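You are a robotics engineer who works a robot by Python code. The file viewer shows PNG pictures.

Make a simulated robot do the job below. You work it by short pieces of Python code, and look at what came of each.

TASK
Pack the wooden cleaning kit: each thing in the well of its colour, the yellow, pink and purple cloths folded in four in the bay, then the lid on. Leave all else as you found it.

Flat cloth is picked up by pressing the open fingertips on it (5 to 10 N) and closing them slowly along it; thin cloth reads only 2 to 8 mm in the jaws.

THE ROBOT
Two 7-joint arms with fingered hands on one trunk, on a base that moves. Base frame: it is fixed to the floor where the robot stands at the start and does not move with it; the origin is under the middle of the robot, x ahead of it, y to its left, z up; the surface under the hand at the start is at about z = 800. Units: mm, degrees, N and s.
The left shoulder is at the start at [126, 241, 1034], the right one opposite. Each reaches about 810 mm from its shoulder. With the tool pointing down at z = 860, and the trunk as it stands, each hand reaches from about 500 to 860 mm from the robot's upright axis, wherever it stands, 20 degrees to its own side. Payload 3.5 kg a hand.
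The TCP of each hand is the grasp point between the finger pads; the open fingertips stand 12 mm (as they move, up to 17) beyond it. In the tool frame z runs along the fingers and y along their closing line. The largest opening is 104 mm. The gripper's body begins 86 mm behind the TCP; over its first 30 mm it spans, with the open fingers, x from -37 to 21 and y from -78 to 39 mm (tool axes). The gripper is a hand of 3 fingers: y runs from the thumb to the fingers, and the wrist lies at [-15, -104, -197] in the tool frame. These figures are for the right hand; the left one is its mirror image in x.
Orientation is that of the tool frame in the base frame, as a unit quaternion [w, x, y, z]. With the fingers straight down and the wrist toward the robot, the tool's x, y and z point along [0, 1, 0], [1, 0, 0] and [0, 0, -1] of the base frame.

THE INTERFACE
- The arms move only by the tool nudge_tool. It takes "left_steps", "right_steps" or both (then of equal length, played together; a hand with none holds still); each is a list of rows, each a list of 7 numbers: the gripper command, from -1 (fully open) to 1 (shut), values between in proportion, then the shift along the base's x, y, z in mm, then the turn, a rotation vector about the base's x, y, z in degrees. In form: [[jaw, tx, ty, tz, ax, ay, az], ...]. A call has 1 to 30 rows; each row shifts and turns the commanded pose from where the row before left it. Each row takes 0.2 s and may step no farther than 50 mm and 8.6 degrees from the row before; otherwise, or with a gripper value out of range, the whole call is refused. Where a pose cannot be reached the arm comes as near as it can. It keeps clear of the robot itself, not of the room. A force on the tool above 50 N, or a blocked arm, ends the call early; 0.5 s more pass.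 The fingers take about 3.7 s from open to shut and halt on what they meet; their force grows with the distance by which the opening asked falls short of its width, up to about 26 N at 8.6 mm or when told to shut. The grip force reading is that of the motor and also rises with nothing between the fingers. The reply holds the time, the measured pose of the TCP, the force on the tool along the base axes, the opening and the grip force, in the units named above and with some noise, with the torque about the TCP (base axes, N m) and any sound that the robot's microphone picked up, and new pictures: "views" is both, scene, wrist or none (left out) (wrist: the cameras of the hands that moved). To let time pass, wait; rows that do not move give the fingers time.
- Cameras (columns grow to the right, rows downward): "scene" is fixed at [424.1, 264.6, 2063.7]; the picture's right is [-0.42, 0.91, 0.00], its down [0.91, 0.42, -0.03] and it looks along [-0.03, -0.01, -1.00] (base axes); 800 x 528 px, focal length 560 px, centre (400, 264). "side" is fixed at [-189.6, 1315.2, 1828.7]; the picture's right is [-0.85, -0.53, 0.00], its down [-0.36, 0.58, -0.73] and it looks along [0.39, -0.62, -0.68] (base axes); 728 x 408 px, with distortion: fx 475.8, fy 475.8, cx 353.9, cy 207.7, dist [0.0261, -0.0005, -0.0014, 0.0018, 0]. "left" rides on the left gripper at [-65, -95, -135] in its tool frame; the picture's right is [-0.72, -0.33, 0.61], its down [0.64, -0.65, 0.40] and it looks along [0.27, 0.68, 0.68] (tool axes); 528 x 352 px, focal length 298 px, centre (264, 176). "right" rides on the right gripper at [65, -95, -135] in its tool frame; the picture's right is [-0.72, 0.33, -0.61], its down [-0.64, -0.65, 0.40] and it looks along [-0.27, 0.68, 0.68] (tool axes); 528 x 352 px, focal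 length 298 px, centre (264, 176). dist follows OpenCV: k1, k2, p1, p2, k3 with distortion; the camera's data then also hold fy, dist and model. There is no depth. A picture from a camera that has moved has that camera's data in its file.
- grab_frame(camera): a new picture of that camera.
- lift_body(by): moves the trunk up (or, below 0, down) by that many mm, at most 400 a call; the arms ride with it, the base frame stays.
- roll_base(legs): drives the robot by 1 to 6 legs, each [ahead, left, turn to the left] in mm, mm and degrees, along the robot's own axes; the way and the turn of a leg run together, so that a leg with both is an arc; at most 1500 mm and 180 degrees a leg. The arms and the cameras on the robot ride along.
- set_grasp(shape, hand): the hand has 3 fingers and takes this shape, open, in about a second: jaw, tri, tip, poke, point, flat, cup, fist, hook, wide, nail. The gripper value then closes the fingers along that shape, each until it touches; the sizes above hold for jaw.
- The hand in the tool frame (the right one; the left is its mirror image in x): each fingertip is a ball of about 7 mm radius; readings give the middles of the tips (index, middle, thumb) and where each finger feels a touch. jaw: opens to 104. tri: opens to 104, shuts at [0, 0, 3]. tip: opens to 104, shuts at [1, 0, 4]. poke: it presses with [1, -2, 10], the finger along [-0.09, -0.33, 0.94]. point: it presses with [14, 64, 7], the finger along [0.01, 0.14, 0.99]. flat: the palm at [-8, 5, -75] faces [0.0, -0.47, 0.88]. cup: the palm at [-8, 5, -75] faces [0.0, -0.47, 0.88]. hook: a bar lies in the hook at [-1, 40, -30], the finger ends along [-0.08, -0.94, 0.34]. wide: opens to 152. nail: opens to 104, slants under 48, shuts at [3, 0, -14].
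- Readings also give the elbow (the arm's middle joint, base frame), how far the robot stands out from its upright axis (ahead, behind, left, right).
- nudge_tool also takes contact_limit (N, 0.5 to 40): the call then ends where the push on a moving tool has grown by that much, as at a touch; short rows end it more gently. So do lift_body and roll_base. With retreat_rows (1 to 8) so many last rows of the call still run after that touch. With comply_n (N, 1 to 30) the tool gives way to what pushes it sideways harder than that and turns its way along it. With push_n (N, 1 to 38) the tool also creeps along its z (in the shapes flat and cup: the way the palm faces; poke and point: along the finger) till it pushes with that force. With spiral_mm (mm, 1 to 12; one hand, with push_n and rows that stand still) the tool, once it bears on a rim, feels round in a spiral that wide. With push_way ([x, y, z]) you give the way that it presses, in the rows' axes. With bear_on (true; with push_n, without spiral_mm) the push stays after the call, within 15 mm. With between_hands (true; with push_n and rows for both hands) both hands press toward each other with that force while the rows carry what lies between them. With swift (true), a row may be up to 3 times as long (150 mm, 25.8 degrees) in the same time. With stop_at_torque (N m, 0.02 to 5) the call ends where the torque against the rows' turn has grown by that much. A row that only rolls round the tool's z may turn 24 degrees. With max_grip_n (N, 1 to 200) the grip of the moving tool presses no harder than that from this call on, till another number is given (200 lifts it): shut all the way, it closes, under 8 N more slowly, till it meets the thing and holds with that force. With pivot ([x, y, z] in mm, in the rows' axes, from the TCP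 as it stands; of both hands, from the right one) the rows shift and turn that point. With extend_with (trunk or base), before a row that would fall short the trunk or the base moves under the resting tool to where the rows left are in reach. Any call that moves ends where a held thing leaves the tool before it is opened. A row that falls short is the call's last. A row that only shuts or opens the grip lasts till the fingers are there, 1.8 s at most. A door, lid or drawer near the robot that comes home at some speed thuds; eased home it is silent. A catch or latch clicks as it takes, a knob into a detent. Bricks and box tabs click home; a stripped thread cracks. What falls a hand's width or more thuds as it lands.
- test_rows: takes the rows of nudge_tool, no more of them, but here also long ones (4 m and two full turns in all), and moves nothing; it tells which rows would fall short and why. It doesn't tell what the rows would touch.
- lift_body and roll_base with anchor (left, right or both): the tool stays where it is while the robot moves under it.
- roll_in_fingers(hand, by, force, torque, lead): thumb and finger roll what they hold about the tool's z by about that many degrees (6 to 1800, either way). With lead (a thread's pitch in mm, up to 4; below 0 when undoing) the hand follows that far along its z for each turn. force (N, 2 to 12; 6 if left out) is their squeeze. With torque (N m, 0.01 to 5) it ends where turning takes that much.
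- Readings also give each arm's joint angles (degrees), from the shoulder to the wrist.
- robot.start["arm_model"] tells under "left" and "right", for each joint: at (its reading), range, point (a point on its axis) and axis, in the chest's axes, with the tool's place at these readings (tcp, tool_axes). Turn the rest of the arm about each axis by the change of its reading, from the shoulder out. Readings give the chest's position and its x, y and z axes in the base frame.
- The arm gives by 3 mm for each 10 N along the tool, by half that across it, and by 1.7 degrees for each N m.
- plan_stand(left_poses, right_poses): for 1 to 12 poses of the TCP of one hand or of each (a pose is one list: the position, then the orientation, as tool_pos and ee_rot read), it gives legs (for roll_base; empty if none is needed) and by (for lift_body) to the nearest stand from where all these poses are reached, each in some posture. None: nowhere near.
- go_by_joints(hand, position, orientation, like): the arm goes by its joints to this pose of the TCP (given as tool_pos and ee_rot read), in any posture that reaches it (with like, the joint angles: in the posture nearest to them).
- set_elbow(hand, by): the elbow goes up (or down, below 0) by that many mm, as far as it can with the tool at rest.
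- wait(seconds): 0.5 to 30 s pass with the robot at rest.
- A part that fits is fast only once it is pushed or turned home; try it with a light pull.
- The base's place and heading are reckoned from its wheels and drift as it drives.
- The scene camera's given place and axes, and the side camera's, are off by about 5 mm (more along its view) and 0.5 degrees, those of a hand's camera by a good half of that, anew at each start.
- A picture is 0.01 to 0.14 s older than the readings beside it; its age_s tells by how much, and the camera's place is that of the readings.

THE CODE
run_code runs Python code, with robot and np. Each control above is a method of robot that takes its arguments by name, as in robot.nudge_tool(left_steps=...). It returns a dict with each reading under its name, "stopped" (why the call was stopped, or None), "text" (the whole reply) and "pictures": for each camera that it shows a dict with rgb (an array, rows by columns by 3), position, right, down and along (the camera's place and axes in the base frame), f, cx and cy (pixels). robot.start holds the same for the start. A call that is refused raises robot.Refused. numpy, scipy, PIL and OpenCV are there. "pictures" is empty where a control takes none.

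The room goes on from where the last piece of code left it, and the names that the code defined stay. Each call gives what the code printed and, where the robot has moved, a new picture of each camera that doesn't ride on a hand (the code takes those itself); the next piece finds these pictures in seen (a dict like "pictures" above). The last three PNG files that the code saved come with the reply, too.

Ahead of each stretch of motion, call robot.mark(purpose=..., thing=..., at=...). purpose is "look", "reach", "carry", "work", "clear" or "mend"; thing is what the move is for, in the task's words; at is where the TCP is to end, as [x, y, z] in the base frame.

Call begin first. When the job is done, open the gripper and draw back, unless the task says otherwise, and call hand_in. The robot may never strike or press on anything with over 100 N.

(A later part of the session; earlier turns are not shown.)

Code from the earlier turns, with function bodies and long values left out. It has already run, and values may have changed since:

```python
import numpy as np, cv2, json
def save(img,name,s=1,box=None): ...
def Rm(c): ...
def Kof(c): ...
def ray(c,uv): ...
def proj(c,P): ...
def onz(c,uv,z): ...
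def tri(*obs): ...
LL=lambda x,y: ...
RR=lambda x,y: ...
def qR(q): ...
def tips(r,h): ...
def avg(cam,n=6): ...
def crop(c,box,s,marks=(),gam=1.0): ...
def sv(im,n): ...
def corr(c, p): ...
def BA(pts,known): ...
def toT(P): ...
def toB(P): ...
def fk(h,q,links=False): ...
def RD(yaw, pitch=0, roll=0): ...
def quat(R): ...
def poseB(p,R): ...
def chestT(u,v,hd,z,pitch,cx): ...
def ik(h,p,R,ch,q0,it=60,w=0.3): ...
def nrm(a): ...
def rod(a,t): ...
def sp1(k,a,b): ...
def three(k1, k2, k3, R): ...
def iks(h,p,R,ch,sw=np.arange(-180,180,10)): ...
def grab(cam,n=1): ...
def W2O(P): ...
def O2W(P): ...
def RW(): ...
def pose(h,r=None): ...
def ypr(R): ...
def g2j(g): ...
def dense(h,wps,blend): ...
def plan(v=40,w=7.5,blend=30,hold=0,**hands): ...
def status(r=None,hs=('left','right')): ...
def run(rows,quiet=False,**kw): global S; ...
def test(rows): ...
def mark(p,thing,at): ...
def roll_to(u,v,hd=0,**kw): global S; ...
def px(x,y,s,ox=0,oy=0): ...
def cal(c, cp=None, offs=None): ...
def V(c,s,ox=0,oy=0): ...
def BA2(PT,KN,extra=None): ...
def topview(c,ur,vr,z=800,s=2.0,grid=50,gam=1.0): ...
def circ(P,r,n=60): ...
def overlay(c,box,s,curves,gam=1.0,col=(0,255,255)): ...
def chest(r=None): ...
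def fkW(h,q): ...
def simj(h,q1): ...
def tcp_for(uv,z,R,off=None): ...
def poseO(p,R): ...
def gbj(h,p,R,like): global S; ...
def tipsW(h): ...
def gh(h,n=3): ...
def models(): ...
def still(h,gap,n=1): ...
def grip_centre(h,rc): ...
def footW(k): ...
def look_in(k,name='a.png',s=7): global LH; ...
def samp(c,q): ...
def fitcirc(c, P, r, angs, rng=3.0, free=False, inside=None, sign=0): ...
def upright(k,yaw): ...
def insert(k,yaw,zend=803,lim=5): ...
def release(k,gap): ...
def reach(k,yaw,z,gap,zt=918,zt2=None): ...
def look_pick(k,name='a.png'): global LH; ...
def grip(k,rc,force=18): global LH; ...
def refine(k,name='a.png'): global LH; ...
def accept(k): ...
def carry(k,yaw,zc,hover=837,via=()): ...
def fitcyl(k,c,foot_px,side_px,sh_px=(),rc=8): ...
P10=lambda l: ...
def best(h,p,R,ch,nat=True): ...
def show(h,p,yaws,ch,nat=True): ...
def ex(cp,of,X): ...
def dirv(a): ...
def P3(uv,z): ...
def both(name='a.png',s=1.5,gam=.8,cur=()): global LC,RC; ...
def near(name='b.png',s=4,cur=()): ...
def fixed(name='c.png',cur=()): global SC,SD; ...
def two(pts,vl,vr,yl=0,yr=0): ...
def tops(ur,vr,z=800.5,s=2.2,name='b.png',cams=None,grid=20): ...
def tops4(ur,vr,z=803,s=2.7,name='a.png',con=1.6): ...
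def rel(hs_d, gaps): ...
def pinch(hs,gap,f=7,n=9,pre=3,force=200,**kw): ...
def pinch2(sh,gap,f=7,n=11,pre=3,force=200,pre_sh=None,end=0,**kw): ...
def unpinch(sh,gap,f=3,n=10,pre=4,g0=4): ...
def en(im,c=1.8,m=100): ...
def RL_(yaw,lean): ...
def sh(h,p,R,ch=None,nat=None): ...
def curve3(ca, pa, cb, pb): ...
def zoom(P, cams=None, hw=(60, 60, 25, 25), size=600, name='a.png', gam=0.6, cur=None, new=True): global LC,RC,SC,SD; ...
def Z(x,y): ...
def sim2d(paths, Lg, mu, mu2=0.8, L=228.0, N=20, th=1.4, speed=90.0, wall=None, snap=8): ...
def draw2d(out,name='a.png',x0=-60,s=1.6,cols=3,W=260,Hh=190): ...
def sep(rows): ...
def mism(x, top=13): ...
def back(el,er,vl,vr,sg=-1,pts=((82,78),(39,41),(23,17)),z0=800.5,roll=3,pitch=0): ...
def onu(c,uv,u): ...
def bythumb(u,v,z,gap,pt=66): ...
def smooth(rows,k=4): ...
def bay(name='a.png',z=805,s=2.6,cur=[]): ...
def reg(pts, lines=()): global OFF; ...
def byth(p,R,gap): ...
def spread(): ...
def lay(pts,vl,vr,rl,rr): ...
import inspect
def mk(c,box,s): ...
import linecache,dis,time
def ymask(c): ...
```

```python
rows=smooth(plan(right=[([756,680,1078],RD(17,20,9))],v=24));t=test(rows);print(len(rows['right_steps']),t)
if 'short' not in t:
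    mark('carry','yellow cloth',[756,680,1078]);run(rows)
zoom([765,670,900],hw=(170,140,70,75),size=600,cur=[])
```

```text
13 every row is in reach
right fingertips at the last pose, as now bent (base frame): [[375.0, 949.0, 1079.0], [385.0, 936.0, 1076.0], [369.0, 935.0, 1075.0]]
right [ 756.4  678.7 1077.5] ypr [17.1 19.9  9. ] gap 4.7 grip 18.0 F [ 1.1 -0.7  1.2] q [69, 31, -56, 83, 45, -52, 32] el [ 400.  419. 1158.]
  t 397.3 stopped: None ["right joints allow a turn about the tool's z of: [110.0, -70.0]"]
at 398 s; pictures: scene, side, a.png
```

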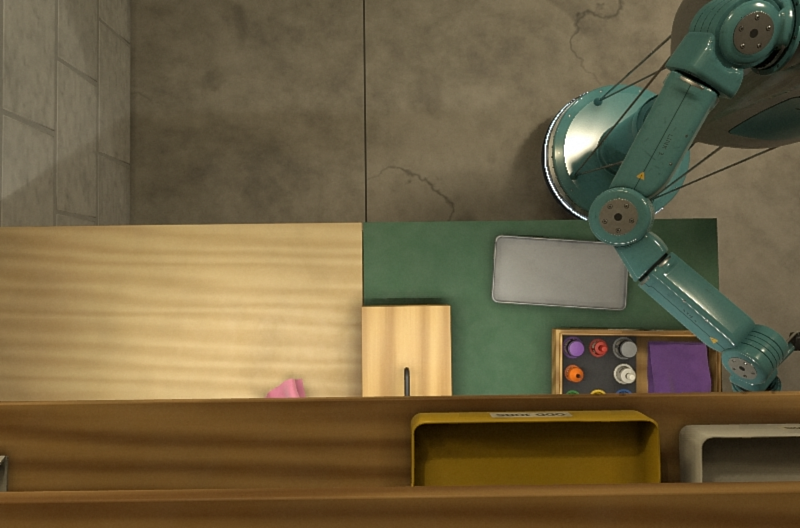

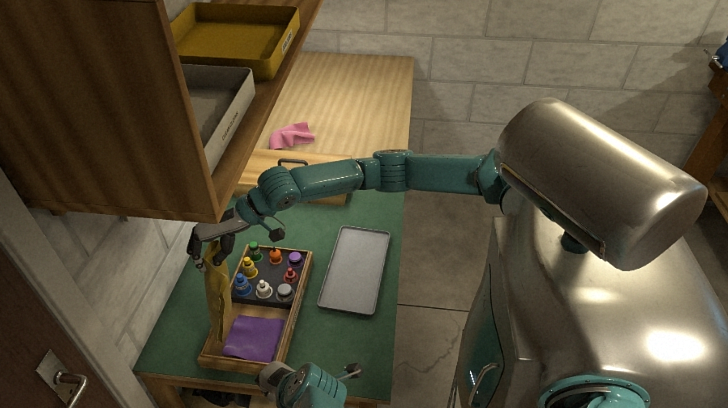

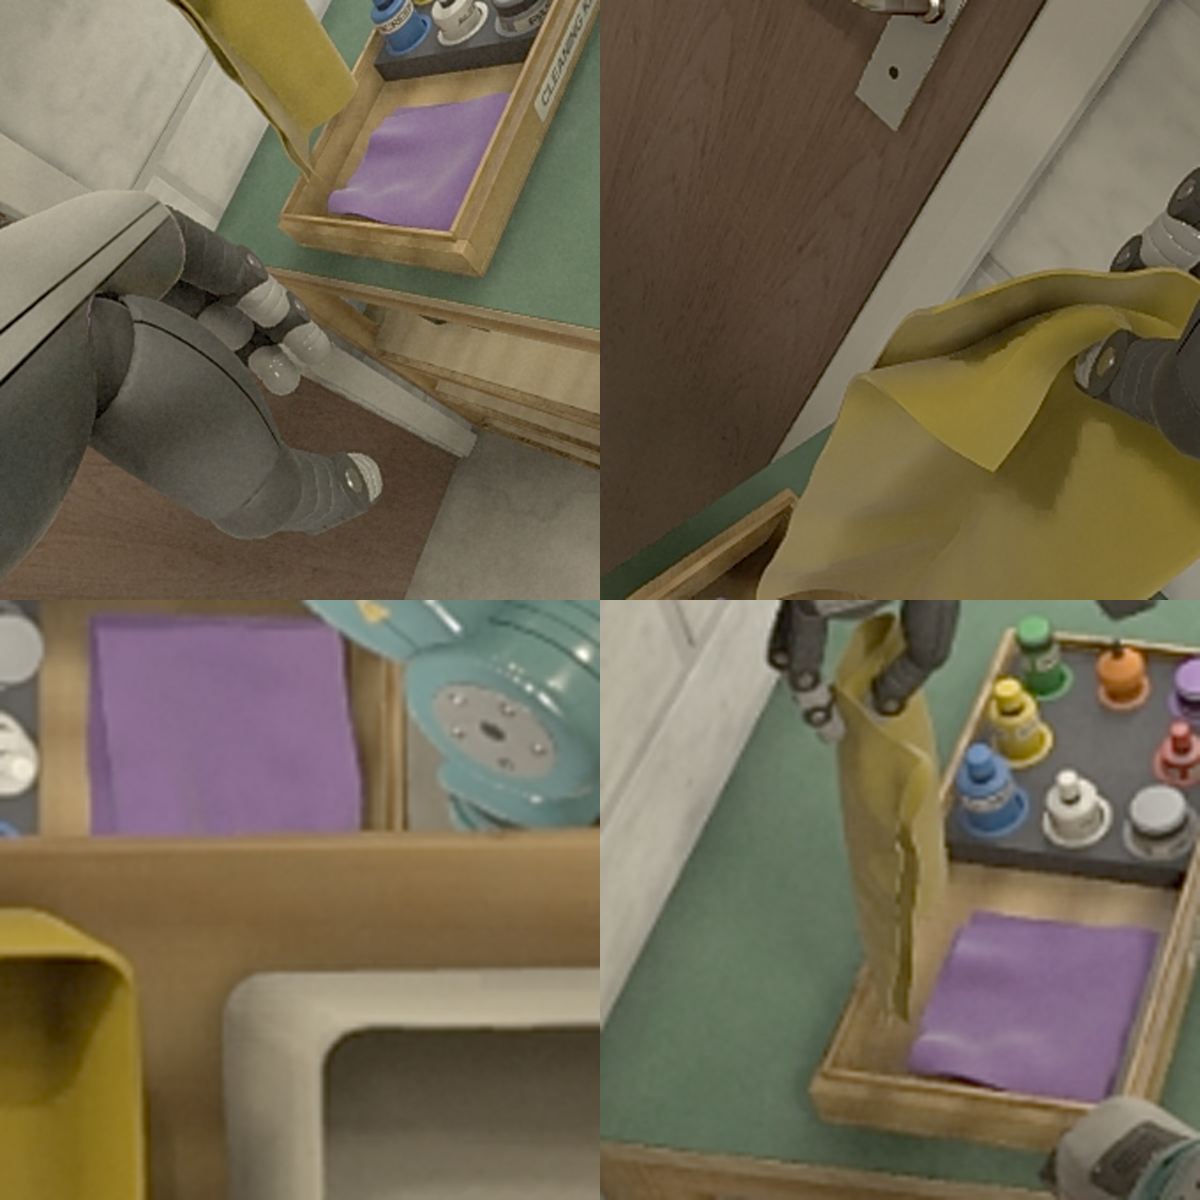

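```python
LC,RC,SD=gh('left',4),gh('right',4),grab('side',6)
a=crop(LC,(220,0,340,130),6,gam=.7);b=crop(SD,(195,270,255,365),8.2,gam=.7)
b=cv2.resize(b,(492,780))
sv(np.hstack([a,b]),'a.png');sv(crop(RC,(0,150,400,352),3,gam=.6),'b.png')
```

```text
at 398 s; pictures: a.png, b.png
```

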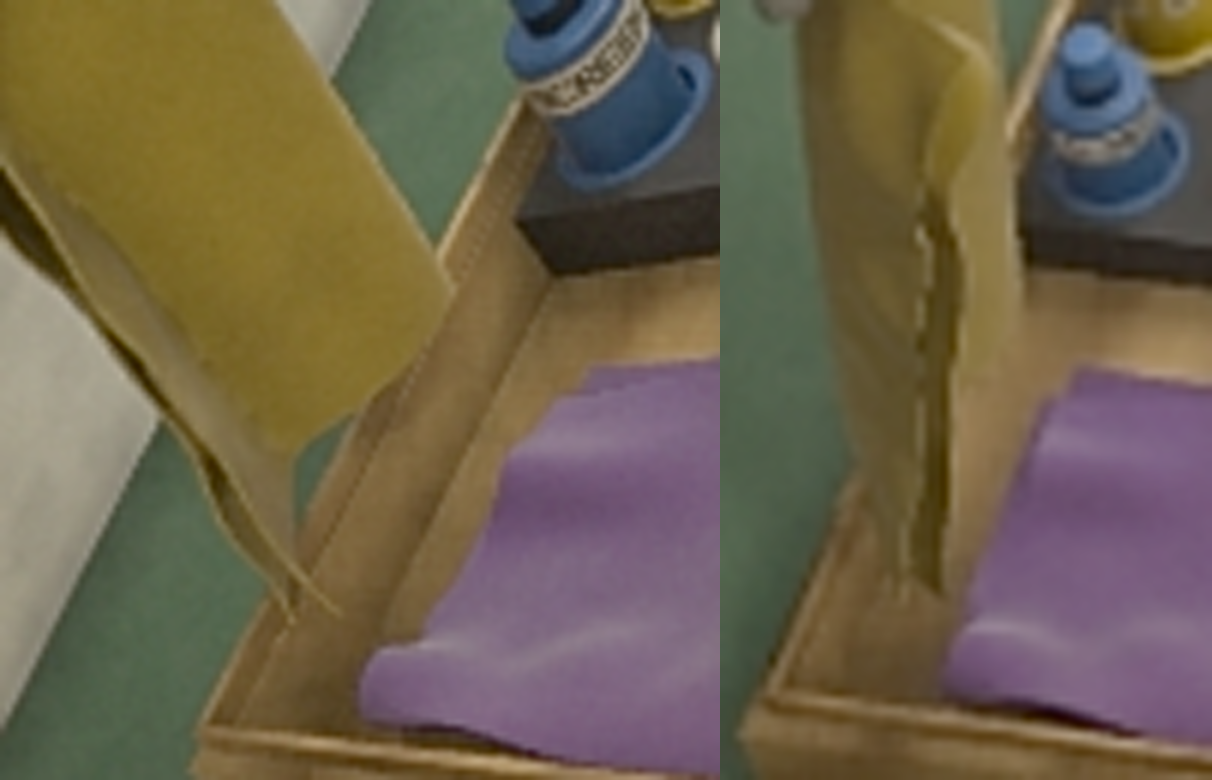

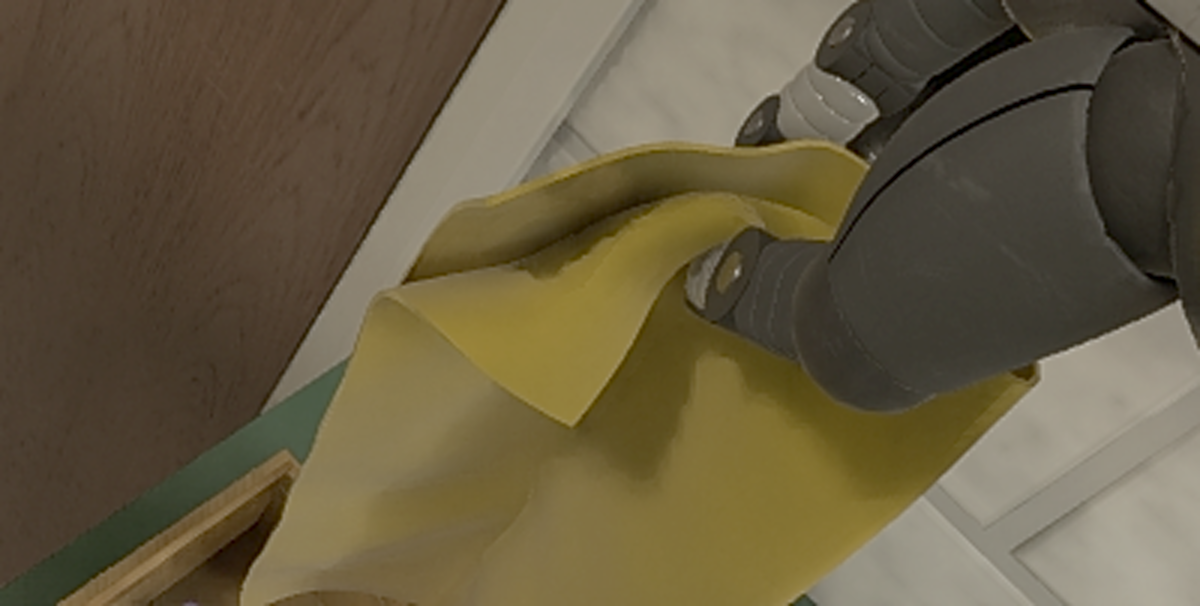

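```python
l=V(cal(LC),6,220,0);s_=lambda x,y:(cal(SD),px(x-720,y,8.2,195,270))
print('near layer left',tri(l(343,618),s_(943,597)))
print('far layer left',tri(l(292,628),s_(903,600)))
print('tube end',tri(l(452,292),s_(1022,330)))
for q in [(452,292),(400,380),(295,455),(297,540)]:
    print(q,[onz(l(*q)[0],[l(*q)[1]],z).round() for z in (850,860)])
print('purple tube',tri(l(395,648),s_(990,622)),'corner',tri(l(590,368),s_(1073,368)),tri(l(505,460),s_(1025,455)))
```

```text
near layer left (array([756.6, 716.5, 848. ]), [array([ 0.1, -0.4]), array([-0.1,  0.3])])
far layer left (array([764.7, 723.3, 854.7]), [array([ 0.1, -0.8]), array([-0.1,  0.5])])
tube end (array([757.1, 633.4, 861.2]), [array([-0.4,  1. ]), array([ 0.3, -0.5])])
(452, 292) [array([772., 620., 850.]), array([759., 630., 860.])]
(400, 380) [array([775., 647., 850.]), array([762., 656., 860.])]
(295, 455) [array([802., 668., 850.]), array([788., 677., 860.])]
(297, 540) [array([785., 695., 850.]), array([771., 703., 860.])]
purple tube (array([743.9, 718.7, 839.8]), [array([ 0.1, -0.8]), array([-0.1,  0.5])]) corner (array([758.6, 610.7, 806.7]), [array([-0. ,  0.1]), array([ 0. , -0.1])]) (array([758.6, 650.6, 820.1]), [array([-0.1,  0.3]), array([ 0.1, -0.2])])
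at 398 s; pictures: none, as the robot has not moved
```

```python
rows=smooth(plan(right=[([750,677,1048],RD(17,20,9)),([706,675,1019],RD(15,12,9)),([624,672,932],RD(8,0,8))],v=[12,14,17],blend=8),3)
t=test(rows);print(len(rows['right_steps']),t)
if 'short' not in t:
    mark('work','yellow cloth',[624,672,932]);run(rows)
bay(z=815)
```

```text
17 every row is in reach
right fingertips at the last pose, as now bent (base frame): [[261.0, 884.0, 930.0], [269.0, 868.0, 929.0], [252.0, 871.0, 931.0]]
right [624.  672.4 932. ] ypr [8.2 0.2 7.7] gap 4.7 grip 18.1 F [0.4 0.2 0.1] q [54, 35, -61, 101, 34, -69, 54] el [ 354.  397. 1100.]
  t 401.5 stopped: None ["right joints allow a turn about the tool's z of: [130.0, -120.0]"]
at 401 s; pictures: scene, side, a.png, b.png
```

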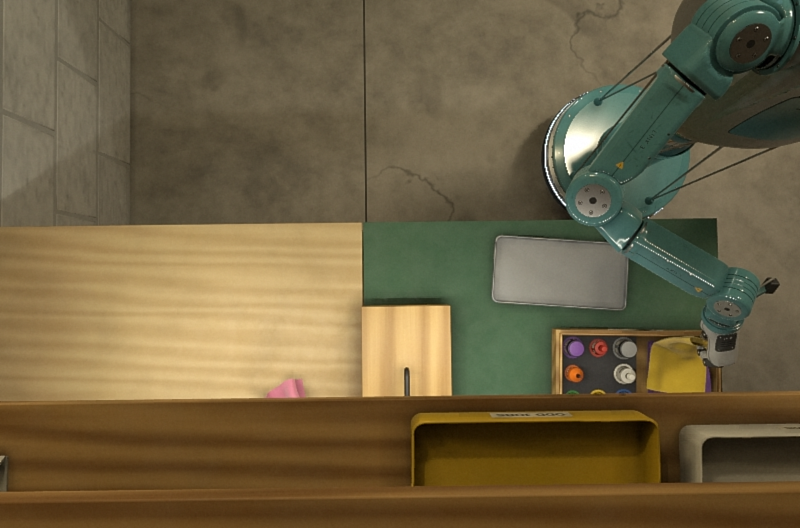

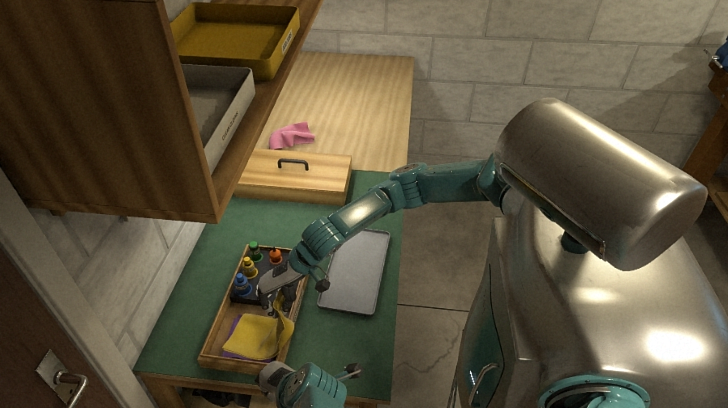

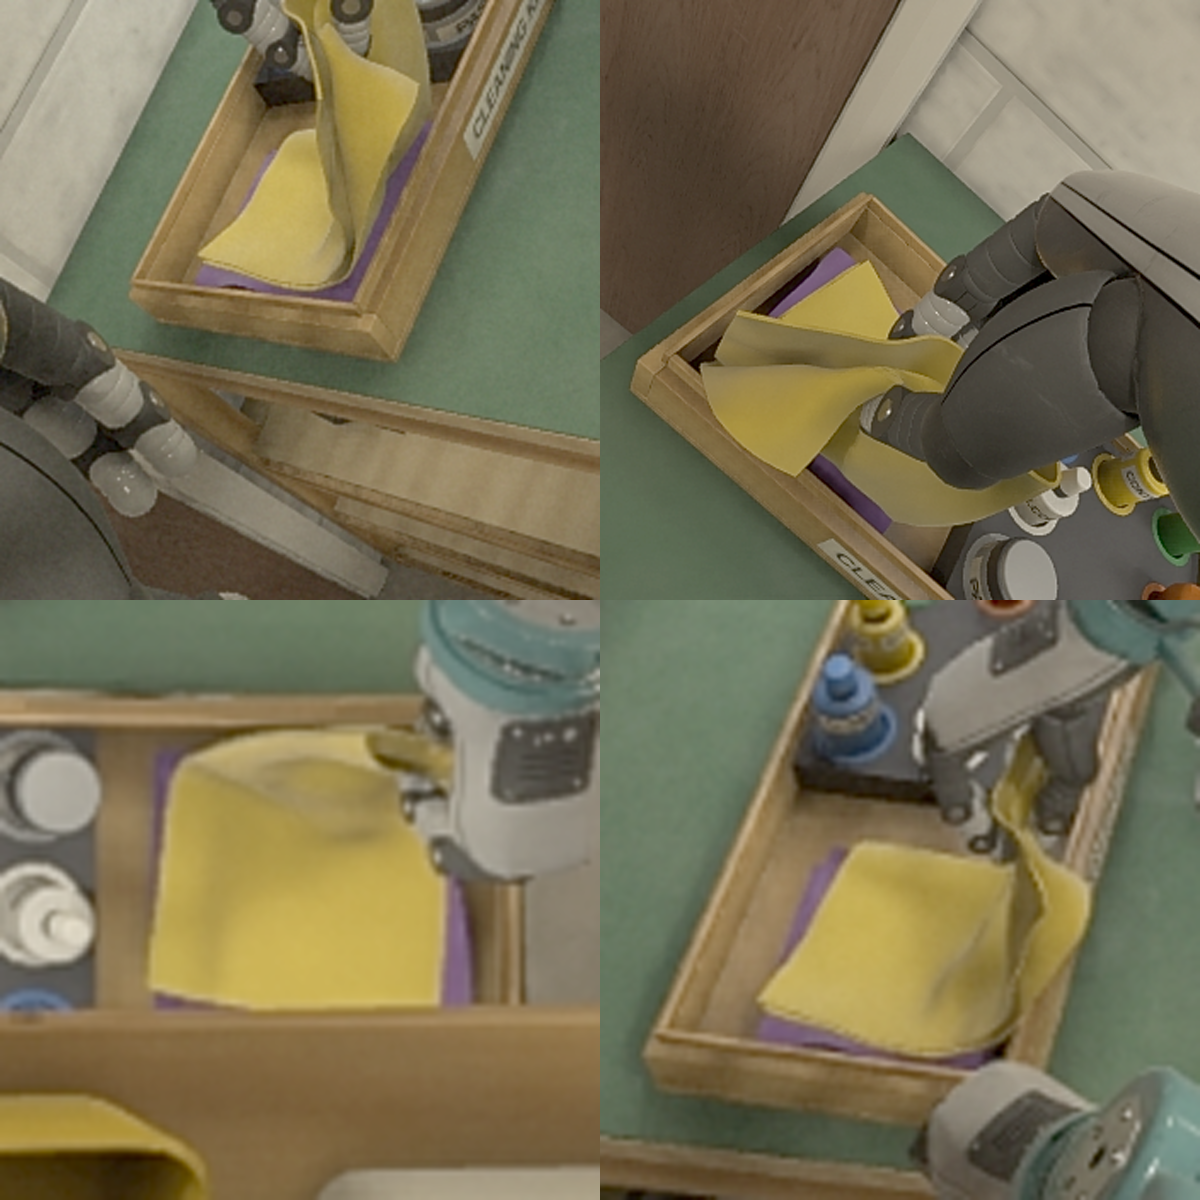

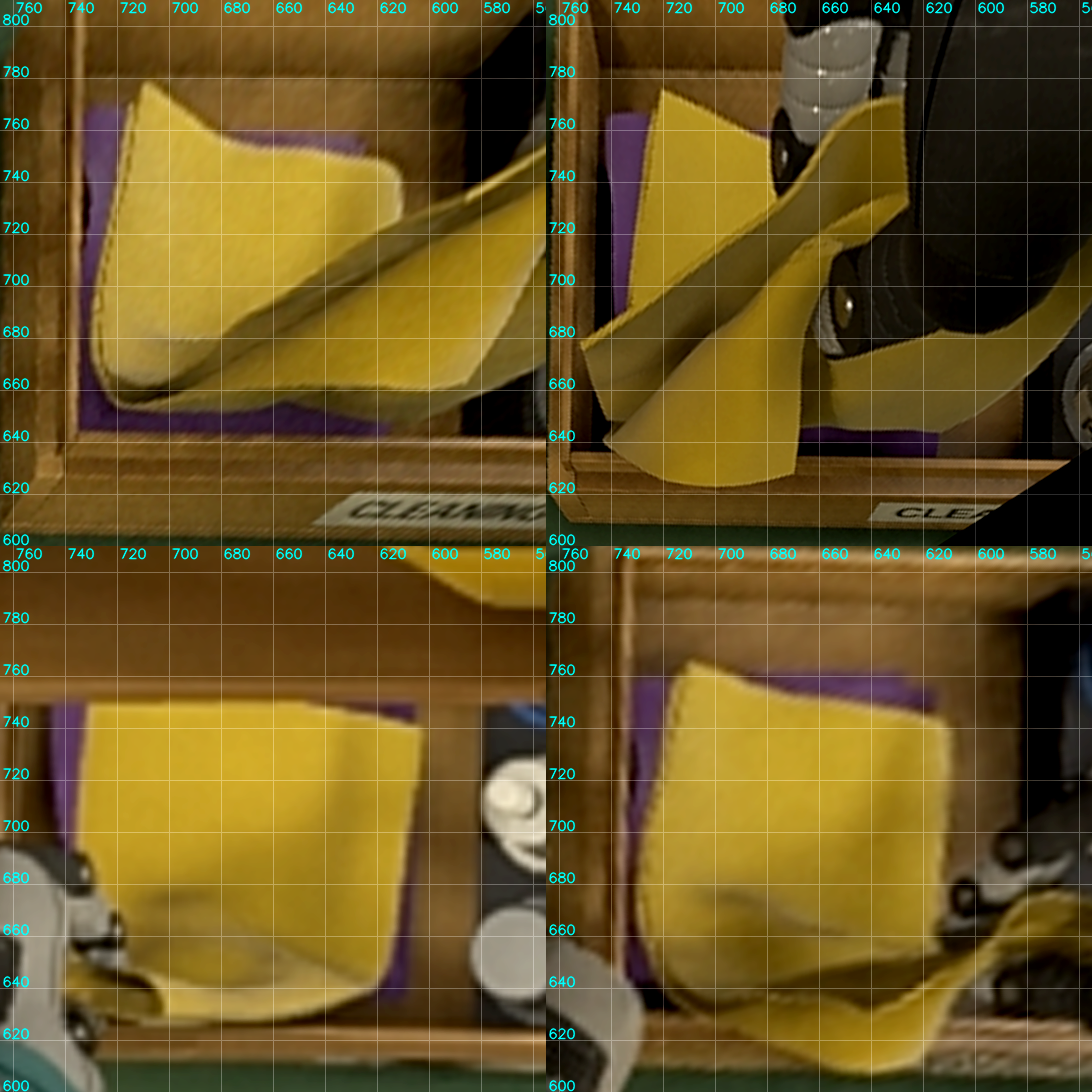

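```python
rows=plan(right=[([665,672,895],RD(4,0,6)),([706,668,860],RD(0,-3,3))],v=[15,12],blend=15,hold=1)
t=test(rows);print(len(rows['right_steps']),t)
if 'short' not in t:
    mark('work','yellow cloth',[706,668,860]);run(rows)
bay(z=824)
```

```text
11 every row is in reach
right fingertips at the last pose, as now bent (base frame): [[338.0, 915.0, 857.0], [343.0, 899.0, 857.0], [327.0, 904.0, 859.0]]
right [705.5 668.8 860.7] ypr [-0.  -3.   3.3] gap 4.7 grip 18.5 F [-0.4  0.2  0.5] q [58, 19, -62, 66, 30, -60, 49] el [ 388.  478. 1094.]
  t 403.8 stopped: None ["right joints allow a turn about the tool's z of: [60.0, -60.0]"]
at 404 s; pictures: scene, side, a.png, b.png
```

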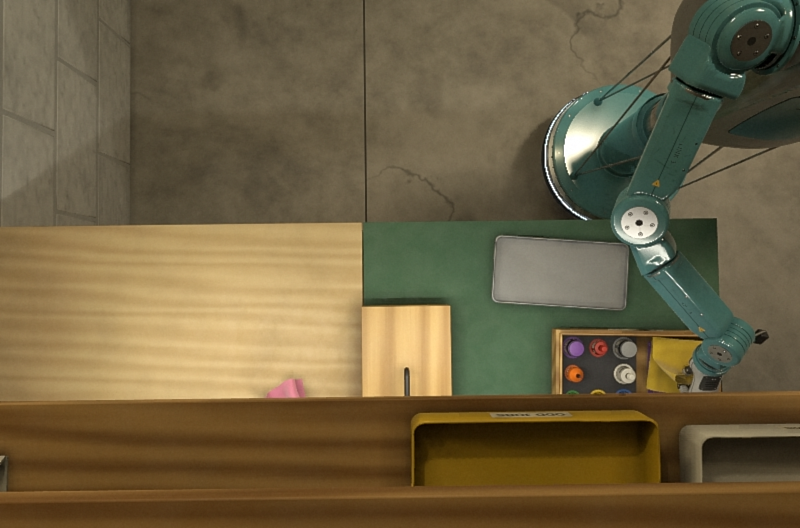

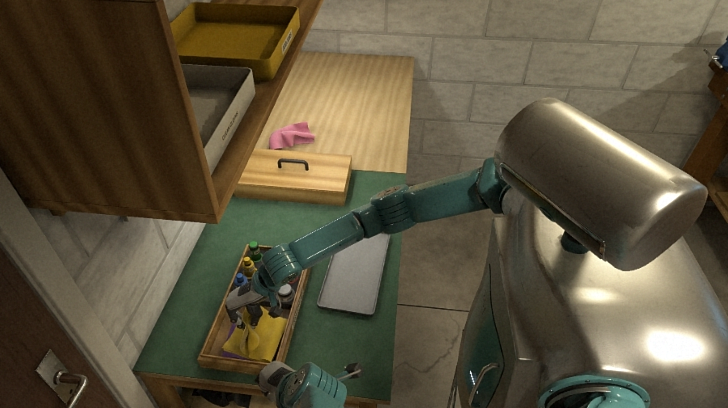

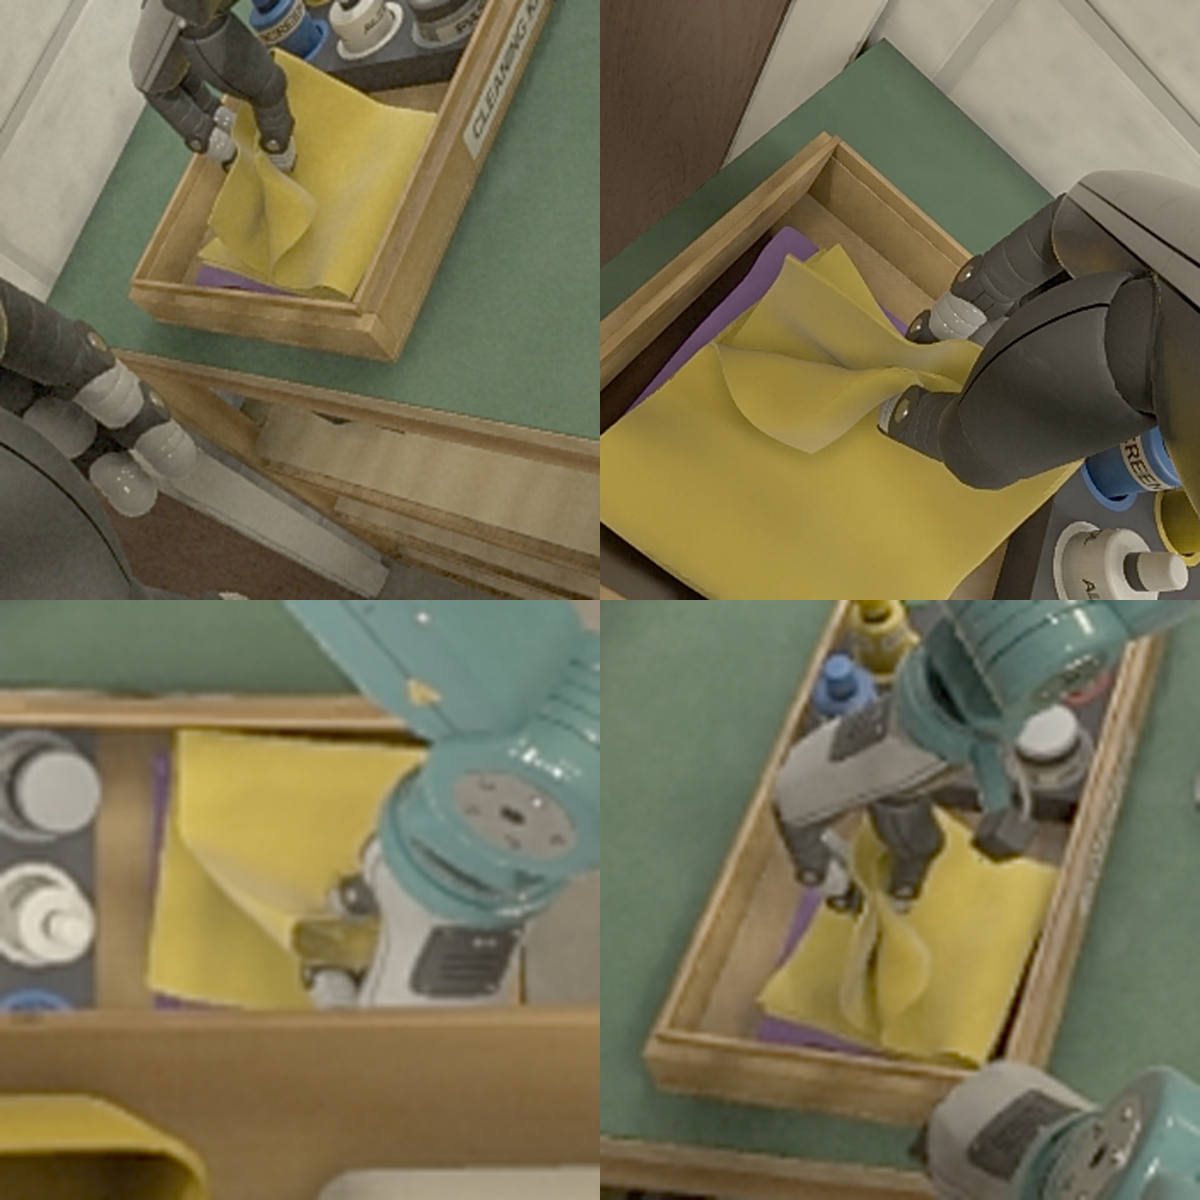

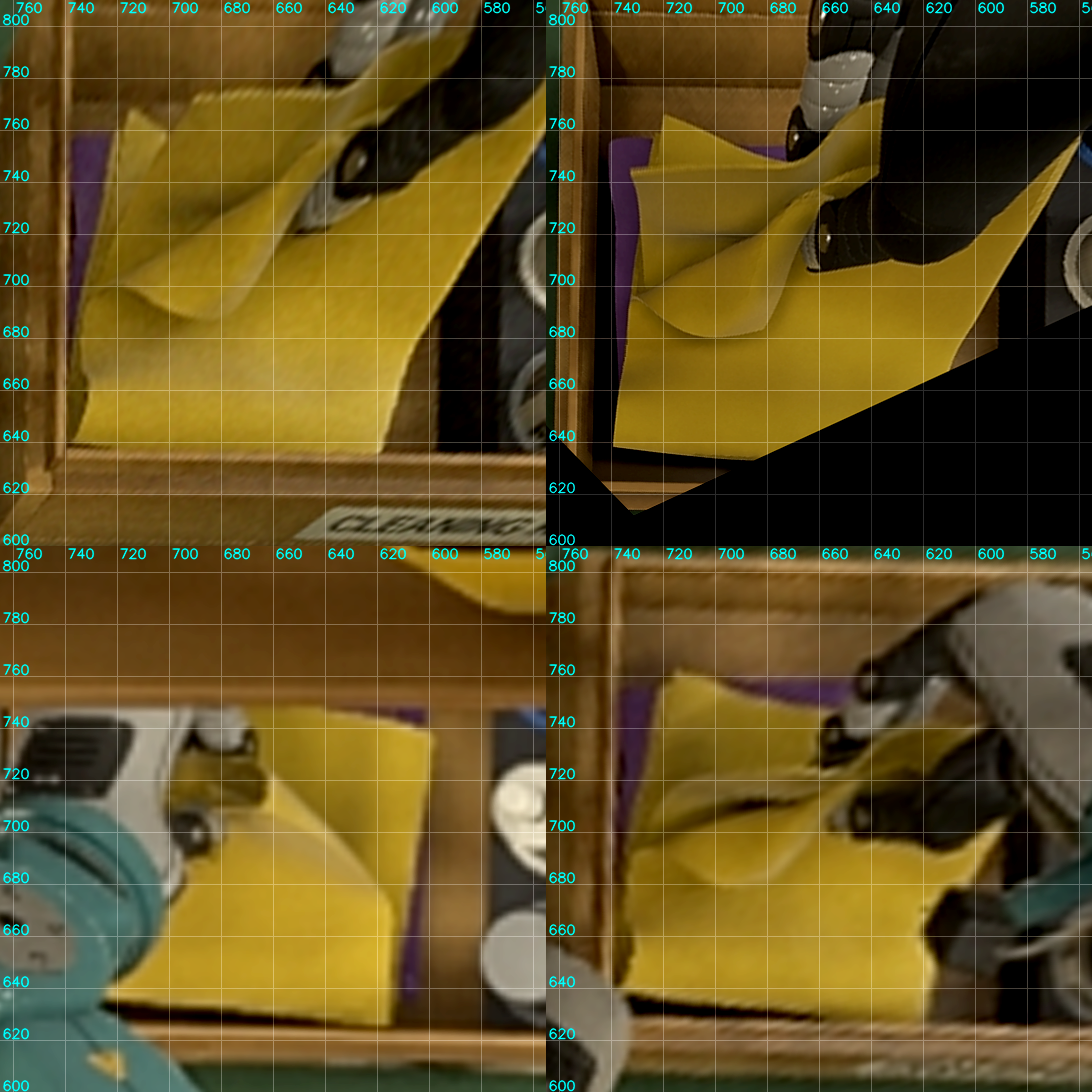

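```python
mark('work','yellow cloth',[731,666,826])
rows=plan(right=[([716,666,838],RD(-2,-3,1))],v=9)
run(rows)
run({'right_steps':[[1,0,0,0,0,0,0]]*6},push_n=4,push_way=[0,0,-1])
bay(z=820)
```

```text
right [716.4 665.6 838. ] ypr [-2.1 -3.   1.1] gap 4.3 grip 18.0 F [-0.1  0.2  0.8] q [58, 15, -63, 57, 28, -57, 49] el [ 392.  500. 1093.]
  t 405.1 stopped: None ["right joints allow a turn about the tool's z of: [40.0, -50.0]"]
right [716.6 665.1 832.6] ypr [-2.1 -3.   1.1] gap 4.3 grip 18.4 F [ 0.1 -0.   0.8] q [58, 14, -63, 56, 28, -56, 49] el [ 392.  502. 1091.]
  t 406.6 stopped: None ['left_mean force: [0.55, 0.56, 0.17]', 'right_mean force: [-0.19, 0.17, 0.91]', "right joints allow a turn about the tool's z of: [40.0, -50.0]"]
at 407 s; pictures: scene, side, a.png, b.png
```

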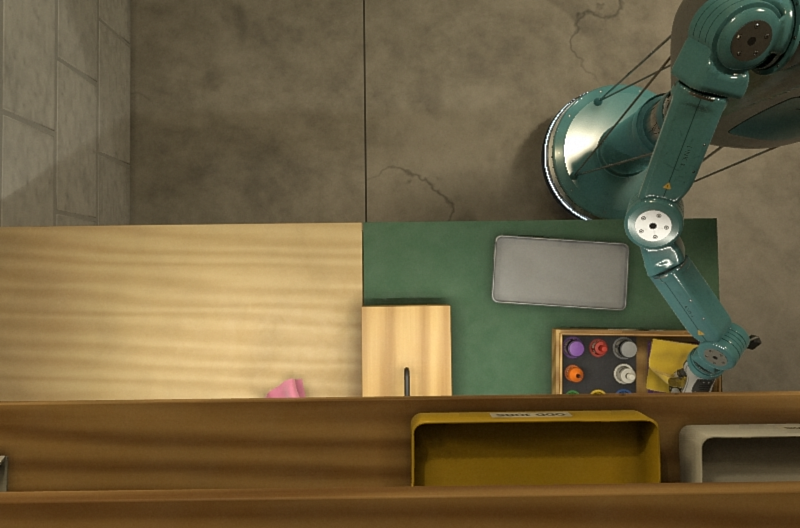

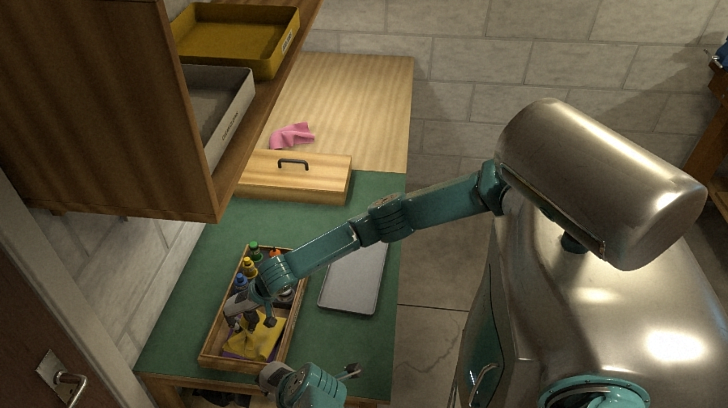

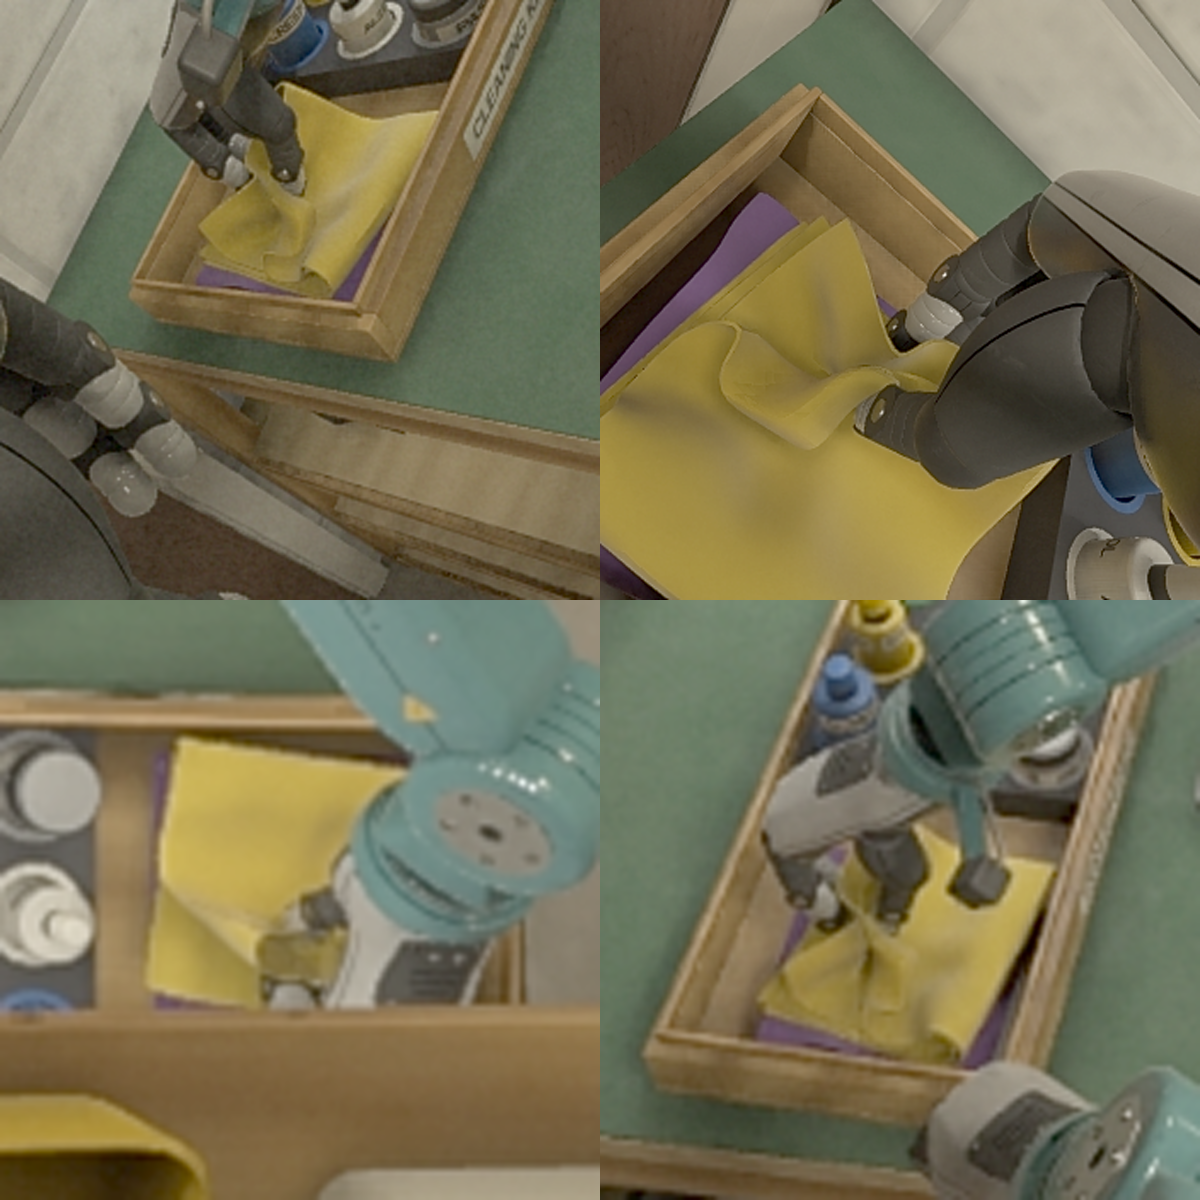

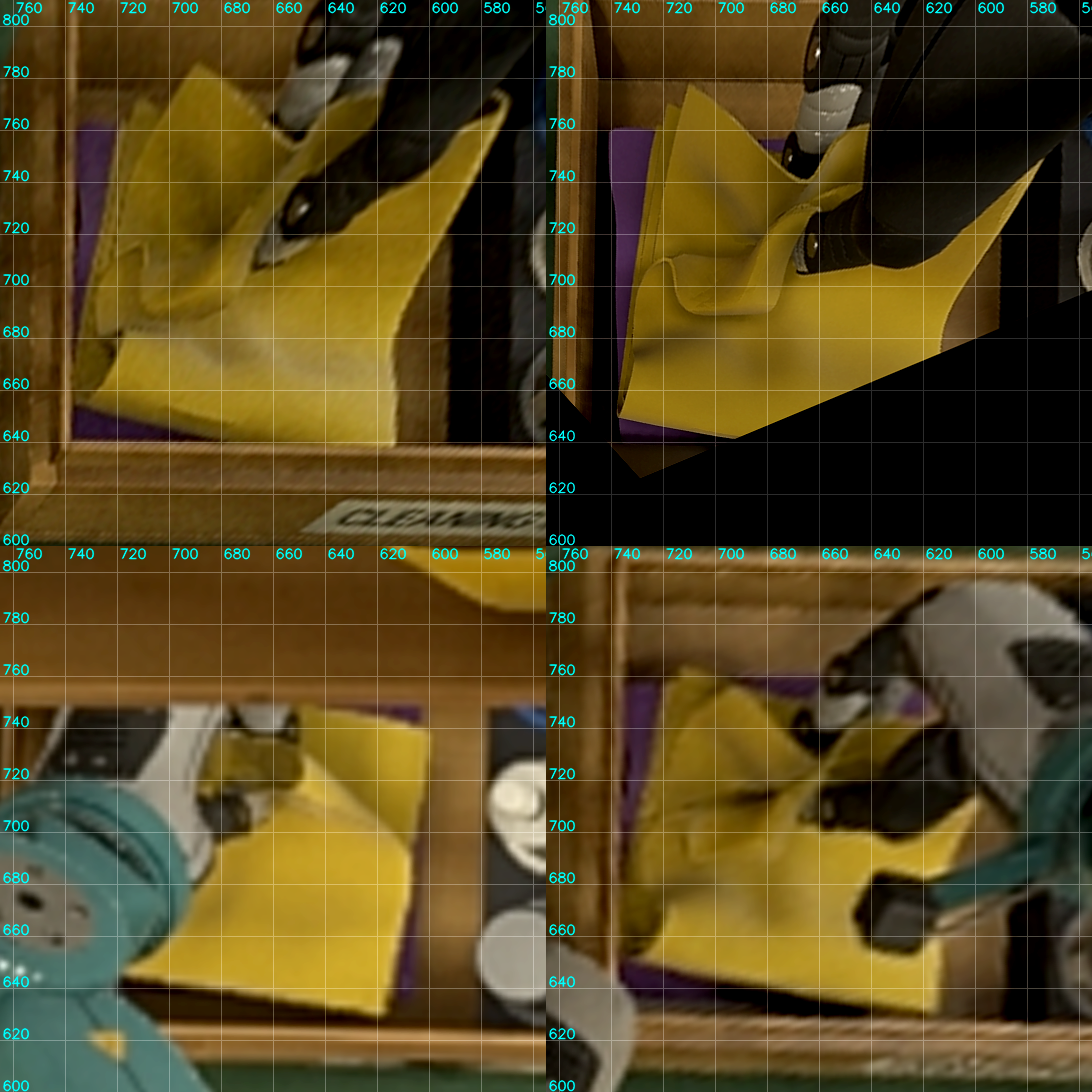

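```python
mark('work','yellow cloth',[722,664,837])
rows=plan(right=[([722,664,837],RD(-4,-3,0),14)],v=2.5,hold=2);print(len(rows['right_steps']))
run(rows);print(tipsW('right'))
bay(z=824)
```

```text
7
right [721.4 665.1 836.7] ypr [-4.  -2.9  0.1] gap 12.2 grip 0.1 F [-0.3  0.7  0. ] q [59, 13, -63, 54, 26, -58, 50] el [ 394.  510. 1095.]
  t 408.2 stopped: None ['left_mean force: [0.5, 0.59, 0.15]', 'right_mean force: [-0.65, 0.27, 0.11]', "right joints allow a turn about the tool's z of: [40.0, -50.0]"]
[[734.5 670.1 832. ]
 [733.7 653.5 832.3]
 [706.5 666.2 835. ]]
at 408 s; pictures: scene, side, a.png, b.png
```

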